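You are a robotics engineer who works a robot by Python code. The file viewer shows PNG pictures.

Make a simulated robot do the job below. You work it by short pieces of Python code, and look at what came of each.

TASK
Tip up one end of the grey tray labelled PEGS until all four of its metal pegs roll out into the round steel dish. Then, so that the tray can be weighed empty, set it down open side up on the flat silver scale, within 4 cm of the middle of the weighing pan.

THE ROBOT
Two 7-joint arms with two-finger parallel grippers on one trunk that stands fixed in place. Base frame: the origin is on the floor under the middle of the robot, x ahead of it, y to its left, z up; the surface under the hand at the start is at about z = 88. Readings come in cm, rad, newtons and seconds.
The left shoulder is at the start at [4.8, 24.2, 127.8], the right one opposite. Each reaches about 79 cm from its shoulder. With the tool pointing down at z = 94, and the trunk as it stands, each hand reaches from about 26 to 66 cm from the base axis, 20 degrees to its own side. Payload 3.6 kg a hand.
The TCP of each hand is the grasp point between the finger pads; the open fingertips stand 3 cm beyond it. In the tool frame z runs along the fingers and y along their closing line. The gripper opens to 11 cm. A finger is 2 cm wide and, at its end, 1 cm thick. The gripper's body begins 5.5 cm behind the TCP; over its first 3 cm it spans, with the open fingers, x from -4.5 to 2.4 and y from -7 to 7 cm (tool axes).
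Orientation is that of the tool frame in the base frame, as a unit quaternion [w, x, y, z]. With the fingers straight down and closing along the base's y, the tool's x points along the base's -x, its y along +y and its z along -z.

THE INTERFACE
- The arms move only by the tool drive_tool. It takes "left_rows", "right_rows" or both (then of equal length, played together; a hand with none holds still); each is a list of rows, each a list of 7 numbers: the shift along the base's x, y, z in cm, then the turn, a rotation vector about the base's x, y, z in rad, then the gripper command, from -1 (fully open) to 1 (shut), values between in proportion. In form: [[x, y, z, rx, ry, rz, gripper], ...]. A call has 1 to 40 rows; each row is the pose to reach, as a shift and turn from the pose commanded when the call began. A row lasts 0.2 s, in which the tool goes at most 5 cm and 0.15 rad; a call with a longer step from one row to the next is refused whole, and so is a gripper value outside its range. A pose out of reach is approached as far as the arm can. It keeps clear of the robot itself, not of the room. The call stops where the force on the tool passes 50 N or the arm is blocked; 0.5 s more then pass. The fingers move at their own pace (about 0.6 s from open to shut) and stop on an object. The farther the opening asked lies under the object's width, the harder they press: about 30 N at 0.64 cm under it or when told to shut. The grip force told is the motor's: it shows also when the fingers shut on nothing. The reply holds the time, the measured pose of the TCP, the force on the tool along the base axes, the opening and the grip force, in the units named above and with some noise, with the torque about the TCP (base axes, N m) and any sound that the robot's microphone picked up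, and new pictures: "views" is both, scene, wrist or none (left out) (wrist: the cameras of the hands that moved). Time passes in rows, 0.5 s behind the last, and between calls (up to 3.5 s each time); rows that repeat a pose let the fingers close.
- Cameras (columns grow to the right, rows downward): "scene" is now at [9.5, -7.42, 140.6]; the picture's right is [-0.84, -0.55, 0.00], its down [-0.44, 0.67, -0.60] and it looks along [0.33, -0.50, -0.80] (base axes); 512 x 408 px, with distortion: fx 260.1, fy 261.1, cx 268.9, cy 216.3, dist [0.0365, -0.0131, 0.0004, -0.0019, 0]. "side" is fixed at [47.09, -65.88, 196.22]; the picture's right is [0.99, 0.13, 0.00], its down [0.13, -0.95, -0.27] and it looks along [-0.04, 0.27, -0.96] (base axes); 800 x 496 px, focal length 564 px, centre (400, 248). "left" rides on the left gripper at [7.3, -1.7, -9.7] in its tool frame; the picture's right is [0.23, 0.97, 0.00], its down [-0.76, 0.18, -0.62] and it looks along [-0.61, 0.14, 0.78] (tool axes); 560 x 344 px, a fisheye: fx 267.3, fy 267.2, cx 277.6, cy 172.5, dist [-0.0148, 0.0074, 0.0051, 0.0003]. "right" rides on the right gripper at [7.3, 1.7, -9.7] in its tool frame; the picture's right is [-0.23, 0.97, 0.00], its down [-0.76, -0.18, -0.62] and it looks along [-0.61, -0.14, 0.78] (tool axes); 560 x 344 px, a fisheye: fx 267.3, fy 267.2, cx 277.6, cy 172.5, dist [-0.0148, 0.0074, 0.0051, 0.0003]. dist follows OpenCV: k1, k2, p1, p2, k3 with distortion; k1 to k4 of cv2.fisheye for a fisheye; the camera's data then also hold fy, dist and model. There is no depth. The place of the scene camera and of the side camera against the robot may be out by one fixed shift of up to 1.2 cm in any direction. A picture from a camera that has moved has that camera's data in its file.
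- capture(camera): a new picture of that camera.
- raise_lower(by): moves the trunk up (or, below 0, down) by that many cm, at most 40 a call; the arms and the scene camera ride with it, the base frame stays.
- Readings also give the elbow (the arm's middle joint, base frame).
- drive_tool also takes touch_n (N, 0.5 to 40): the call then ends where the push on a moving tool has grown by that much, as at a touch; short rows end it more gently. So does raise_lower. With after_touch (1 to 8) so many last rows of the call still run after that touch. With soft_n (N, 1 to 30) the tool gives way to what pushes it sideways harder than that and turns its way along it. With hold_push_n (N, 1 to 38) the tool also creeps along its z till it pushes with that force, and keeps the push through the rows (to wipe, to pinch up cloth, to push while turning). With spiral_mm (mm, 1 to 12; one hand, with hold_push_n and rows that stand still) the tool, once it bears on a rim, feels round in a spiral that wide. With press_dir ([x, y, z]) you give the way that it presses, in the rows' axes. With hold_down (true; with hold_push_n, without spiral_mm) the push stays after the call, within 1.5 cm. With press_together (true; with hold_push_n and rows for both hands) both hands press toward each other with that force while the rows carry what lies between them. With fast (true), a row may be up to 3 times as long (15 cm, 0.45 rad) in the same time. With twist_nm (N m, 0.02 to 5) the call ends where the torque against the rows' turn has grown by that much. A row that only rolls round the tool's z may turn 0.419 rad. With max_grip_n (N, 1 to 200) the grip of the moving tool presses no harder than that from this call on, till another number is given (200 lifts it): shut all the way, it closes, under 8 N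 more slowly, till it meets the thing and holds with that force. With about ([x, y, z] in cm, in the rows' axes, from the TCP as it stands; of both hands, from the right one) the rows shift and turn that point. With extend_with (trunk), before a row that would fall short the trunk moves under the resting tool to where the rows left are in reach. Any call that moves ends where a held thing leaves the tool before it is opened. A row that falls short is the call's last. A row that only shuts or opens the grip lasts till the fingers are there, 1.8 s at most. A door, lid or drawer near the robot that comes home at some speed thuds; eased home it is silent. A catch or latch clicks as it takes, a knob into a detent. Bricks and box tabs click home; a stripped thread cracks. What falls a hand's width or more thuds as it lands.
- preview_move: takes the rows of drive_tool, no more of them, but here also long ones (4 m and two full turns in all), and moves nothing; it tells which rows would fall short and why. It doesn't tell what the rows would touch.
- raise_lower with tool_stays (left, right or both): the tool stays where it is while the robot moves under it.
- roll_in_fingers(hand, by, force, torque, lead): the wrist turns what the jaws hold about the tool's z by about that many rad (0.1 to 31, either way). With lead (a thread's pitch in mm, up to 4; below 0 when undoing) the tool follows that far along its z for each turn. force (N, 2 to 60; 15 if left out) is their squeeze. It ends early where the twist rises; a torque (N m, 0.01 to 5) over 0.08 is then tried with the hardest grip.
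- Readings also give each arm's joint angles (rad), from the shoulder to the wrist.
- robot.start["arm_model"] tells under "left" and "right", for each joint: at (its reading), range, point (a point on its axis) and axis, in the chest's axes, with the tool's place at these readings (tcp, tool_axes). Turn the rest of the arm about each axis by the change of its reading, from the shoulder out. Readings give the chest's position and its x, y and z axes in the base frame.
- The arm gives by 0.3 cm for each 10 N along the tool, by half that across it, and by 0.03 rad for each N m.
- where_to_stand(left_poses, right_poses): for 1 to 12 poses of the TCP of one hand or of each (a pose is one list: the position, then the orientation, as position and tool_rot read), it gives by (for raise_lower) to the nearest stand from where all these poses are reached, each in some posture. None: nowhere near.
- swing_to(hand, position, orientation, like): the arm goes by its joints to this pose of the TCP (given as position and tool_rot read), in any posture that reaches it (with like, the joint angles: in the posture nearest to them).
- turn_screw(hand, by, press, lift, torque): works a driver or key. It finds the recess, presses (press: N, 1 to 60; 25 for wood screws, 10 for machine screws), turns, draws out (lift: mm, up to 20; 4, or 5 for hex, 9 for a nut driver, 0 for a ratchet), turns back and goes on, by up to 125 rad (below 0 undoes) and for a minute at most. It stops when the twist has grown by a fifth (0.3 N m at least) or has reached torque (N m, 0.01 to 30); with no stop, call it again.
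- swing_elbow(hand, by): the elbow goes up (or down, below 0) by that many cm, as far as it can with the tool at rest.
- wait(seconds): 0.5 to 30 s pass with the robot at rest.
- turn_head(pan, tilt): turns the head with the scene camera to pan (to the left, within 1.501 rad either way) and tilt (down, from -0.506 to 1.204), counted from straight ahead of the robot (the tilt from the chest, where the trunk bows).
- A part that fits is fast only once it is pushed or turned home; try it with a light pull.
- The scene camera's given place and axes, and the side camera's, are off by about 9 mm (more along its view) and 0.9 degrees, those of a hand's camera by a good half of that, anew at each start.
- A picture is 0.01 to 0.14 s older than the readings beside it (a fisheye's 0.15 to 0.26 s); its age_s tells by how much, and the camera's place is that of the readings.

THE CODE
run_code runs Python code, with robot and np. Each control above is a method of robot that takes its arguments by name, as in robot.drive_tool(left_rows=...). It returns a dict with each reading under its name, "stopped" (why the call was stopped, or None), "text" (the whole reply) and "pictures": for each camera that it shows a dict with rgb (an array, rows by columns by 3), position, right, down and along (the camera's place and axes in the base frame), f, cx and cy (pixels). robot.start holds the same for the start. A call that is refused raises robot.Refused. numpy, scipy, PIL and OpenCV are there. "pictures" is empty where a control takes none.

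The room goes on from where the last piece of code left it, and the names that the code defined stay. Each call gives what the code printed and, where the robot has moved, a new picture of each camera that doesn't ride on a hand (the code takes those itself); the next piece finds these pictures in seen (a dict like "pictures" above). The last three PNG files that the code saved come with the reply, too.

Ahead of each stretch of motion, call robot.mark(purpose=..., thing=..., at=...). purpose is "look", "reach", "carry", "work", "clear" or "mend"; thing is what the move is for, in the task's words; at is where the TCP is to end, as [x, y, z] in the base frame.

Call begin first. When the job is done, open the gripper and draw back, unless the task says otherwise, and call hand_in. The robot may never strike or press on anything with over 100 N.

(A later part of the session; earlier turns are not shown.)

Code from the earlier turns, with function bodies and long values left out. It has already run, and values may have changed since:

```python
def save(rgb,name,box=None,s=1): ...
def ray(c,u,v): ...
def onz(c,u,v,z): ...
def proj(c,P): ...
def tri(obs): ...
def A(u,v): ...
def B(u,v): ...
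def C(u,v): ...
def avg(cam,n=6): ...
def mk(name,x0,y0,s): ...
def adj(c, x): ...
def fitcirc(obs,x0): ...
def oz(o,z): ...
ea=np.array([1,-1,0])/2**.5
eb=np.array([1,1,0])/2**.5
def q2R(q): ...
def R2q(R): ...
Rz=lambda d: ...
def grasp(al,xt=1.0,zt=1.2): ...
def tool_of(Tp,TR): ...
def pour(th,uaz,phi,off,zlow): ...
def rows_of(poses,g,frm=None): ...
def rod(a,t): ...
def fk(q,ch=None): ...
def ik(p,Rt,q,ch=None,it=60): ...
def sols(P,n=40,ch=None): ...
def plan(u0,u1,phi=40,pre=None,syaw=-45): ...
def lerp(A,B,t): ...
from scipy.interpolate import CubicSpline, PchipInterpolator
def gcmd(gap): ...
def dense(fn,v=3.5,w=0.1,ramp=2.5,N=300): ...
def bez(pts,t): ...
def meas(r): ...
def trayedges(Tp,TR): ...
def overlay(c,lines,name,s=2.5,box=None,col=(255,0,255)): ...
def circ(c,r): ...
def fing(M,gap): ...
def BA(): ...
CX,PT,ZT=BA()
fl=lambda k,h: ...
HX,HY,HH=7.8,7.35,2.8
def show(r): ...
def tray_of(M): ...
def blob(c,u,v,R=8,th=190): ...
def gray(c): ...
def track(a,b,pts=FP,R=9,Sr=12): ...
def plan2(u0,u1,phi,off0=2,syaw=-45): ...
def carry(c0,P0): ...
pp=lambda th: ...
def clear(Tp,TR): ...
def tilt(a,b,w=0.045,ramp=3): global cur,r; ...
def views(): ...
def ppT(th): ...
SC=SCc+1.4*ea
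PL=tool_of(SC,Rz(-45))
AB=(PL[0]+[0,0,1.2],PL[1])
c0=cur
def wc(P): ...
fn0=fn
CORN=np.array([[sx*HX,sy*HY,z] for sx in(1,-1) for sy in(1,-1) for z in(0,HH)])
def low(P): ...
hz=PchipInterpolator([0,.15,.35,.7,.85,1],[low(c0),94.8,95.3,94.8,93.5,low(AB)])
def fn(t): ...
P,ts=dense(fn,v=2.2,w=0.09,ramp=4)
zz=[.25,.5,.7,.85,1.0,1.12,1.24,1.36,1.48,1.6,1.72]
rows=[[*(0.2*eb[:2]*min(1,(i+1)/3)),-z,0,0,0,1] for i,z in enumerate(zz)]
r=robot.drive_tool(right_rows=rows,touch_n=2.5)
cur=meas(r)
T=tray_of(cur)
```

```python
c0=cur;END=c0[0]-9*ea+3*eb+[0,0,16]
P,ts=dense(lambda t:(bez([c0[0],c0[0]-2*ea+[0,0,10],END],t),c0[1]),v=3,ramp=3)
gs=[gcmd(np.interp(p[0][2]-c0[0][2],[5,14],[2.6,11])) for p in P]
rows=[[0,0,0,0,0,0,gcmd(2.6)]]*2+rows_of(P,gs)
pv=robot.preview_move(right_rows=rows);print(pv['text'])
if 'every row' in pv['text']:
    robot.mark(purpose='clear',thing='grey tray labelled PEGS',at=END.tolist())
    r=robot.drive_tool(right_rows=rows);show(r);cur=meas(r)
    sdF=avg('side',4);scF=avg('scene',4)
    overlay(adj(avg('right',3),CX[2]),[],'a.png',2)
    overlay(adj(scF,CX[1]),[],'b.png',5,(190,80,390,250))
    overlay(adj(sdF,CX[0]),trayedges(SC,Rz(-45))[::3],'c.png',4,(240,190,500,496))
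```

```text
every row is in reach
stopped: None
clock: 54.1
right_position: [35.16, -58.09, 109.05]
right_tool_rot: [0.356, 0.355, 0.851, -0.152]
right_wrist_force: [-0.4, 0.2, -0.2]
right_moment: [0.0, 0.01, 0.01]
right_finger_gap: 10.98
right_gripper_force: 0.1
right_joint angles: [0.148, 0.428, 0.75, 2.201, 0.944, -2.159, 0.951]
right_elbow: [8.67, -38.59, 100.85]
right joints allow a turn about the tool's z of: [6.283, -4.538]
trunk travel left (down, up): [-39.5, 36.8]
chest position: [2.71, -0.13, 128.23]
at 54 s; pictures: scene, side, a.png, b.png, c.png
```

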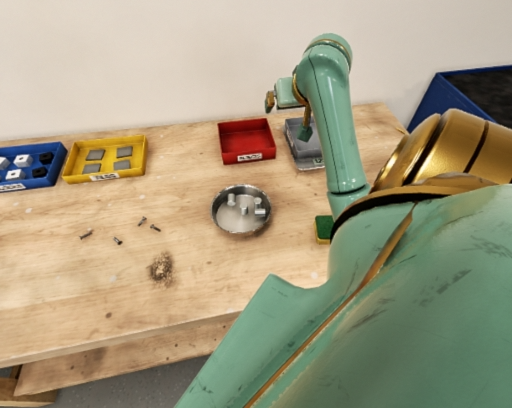

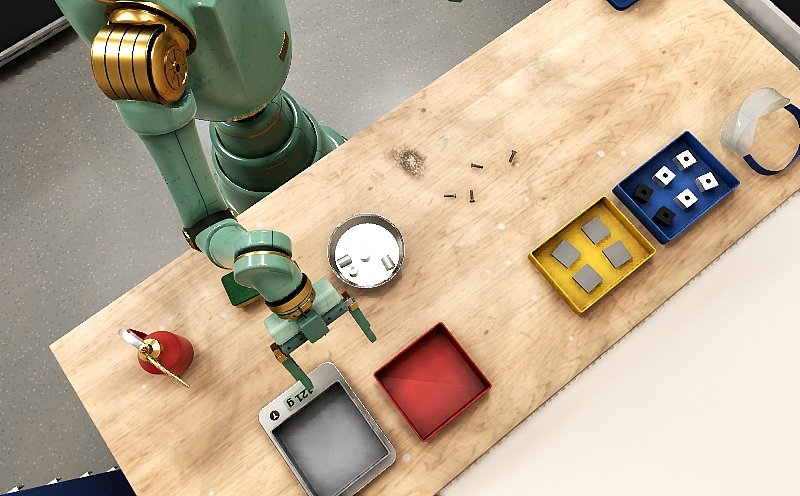

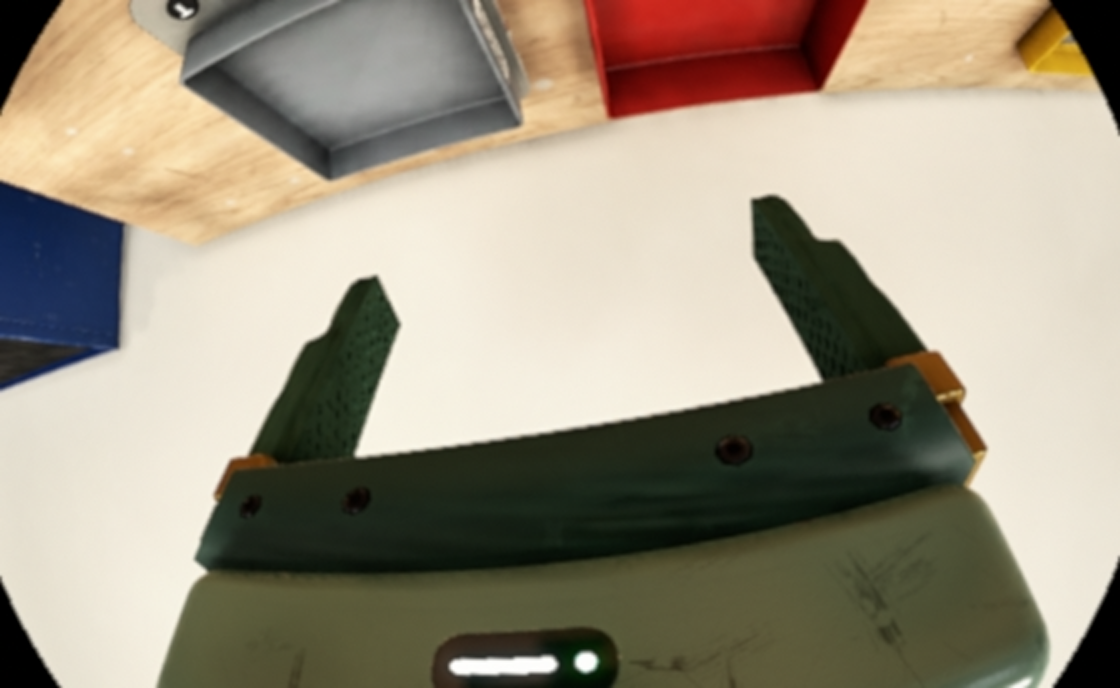

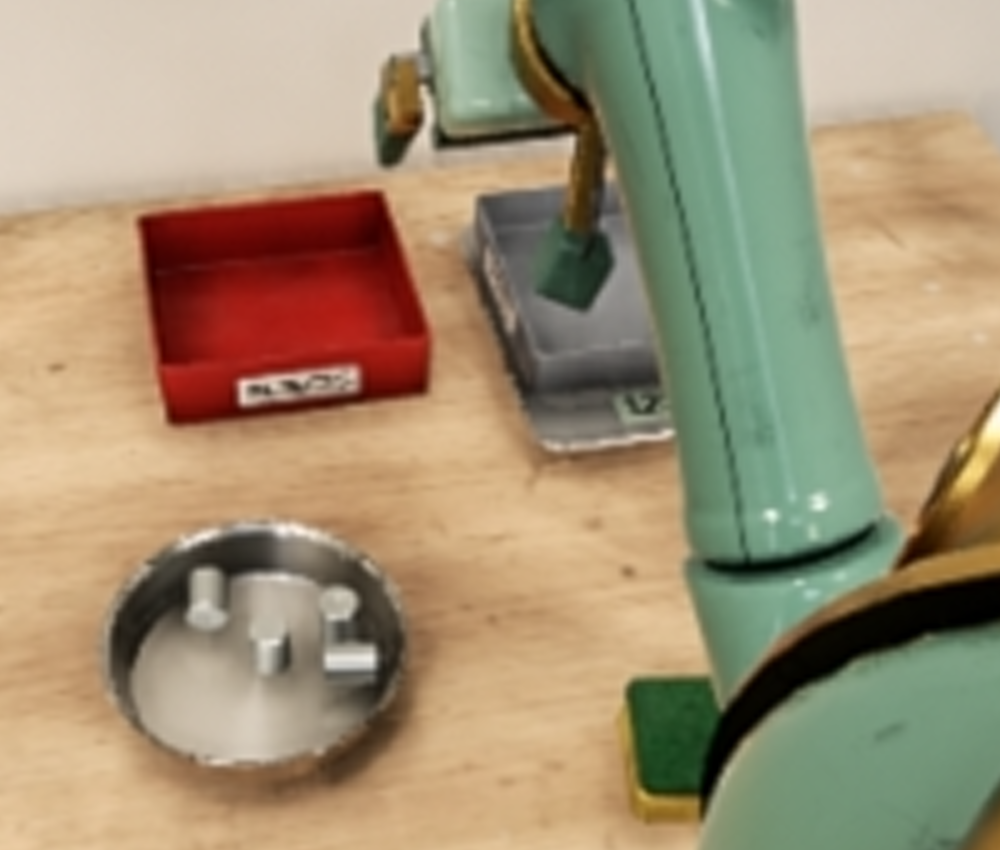

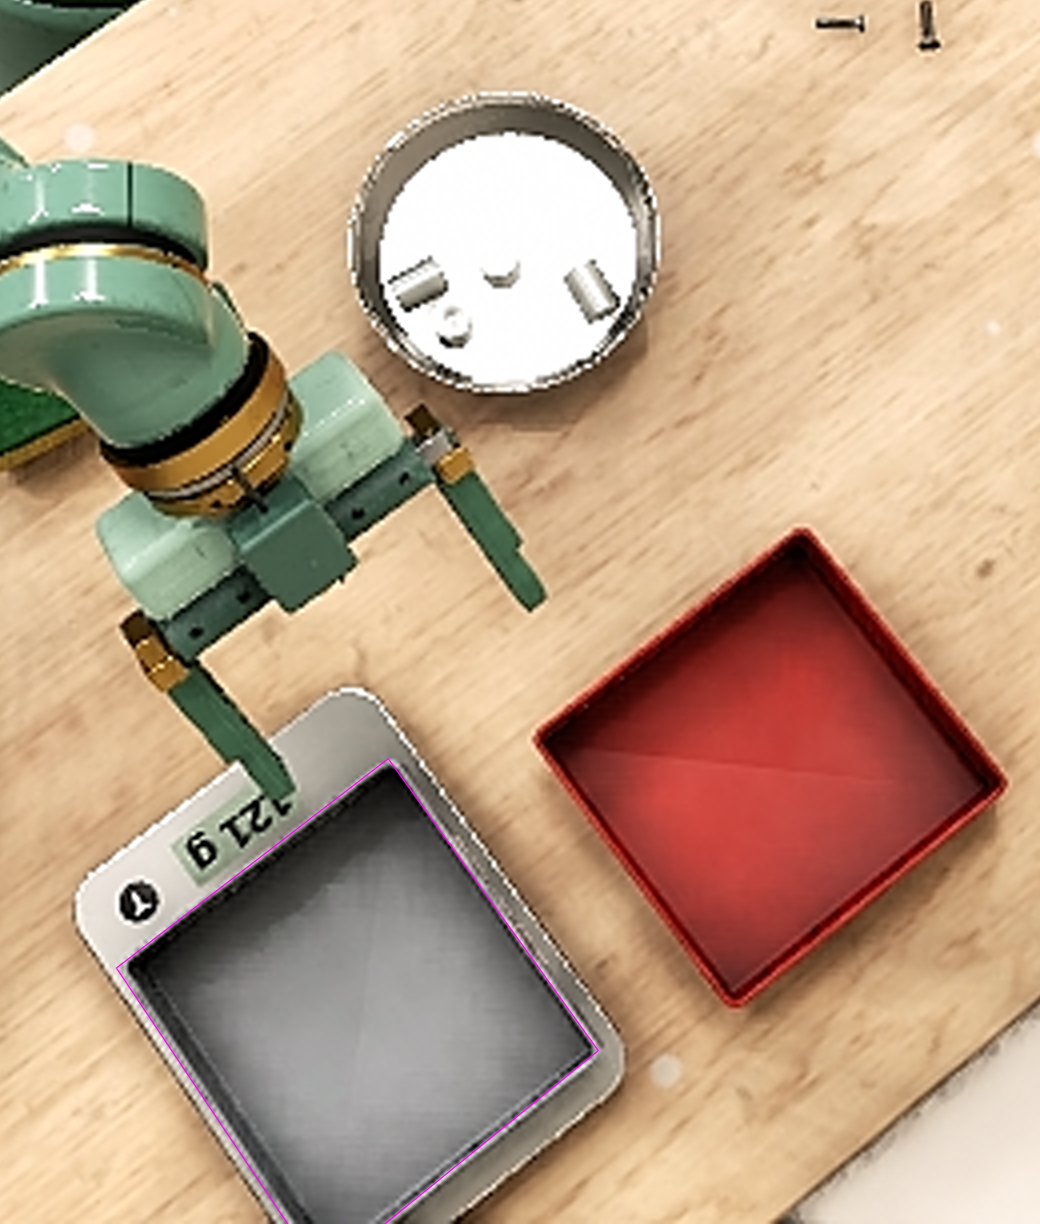

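Request:
hand_in()

```text
Handed in.
```

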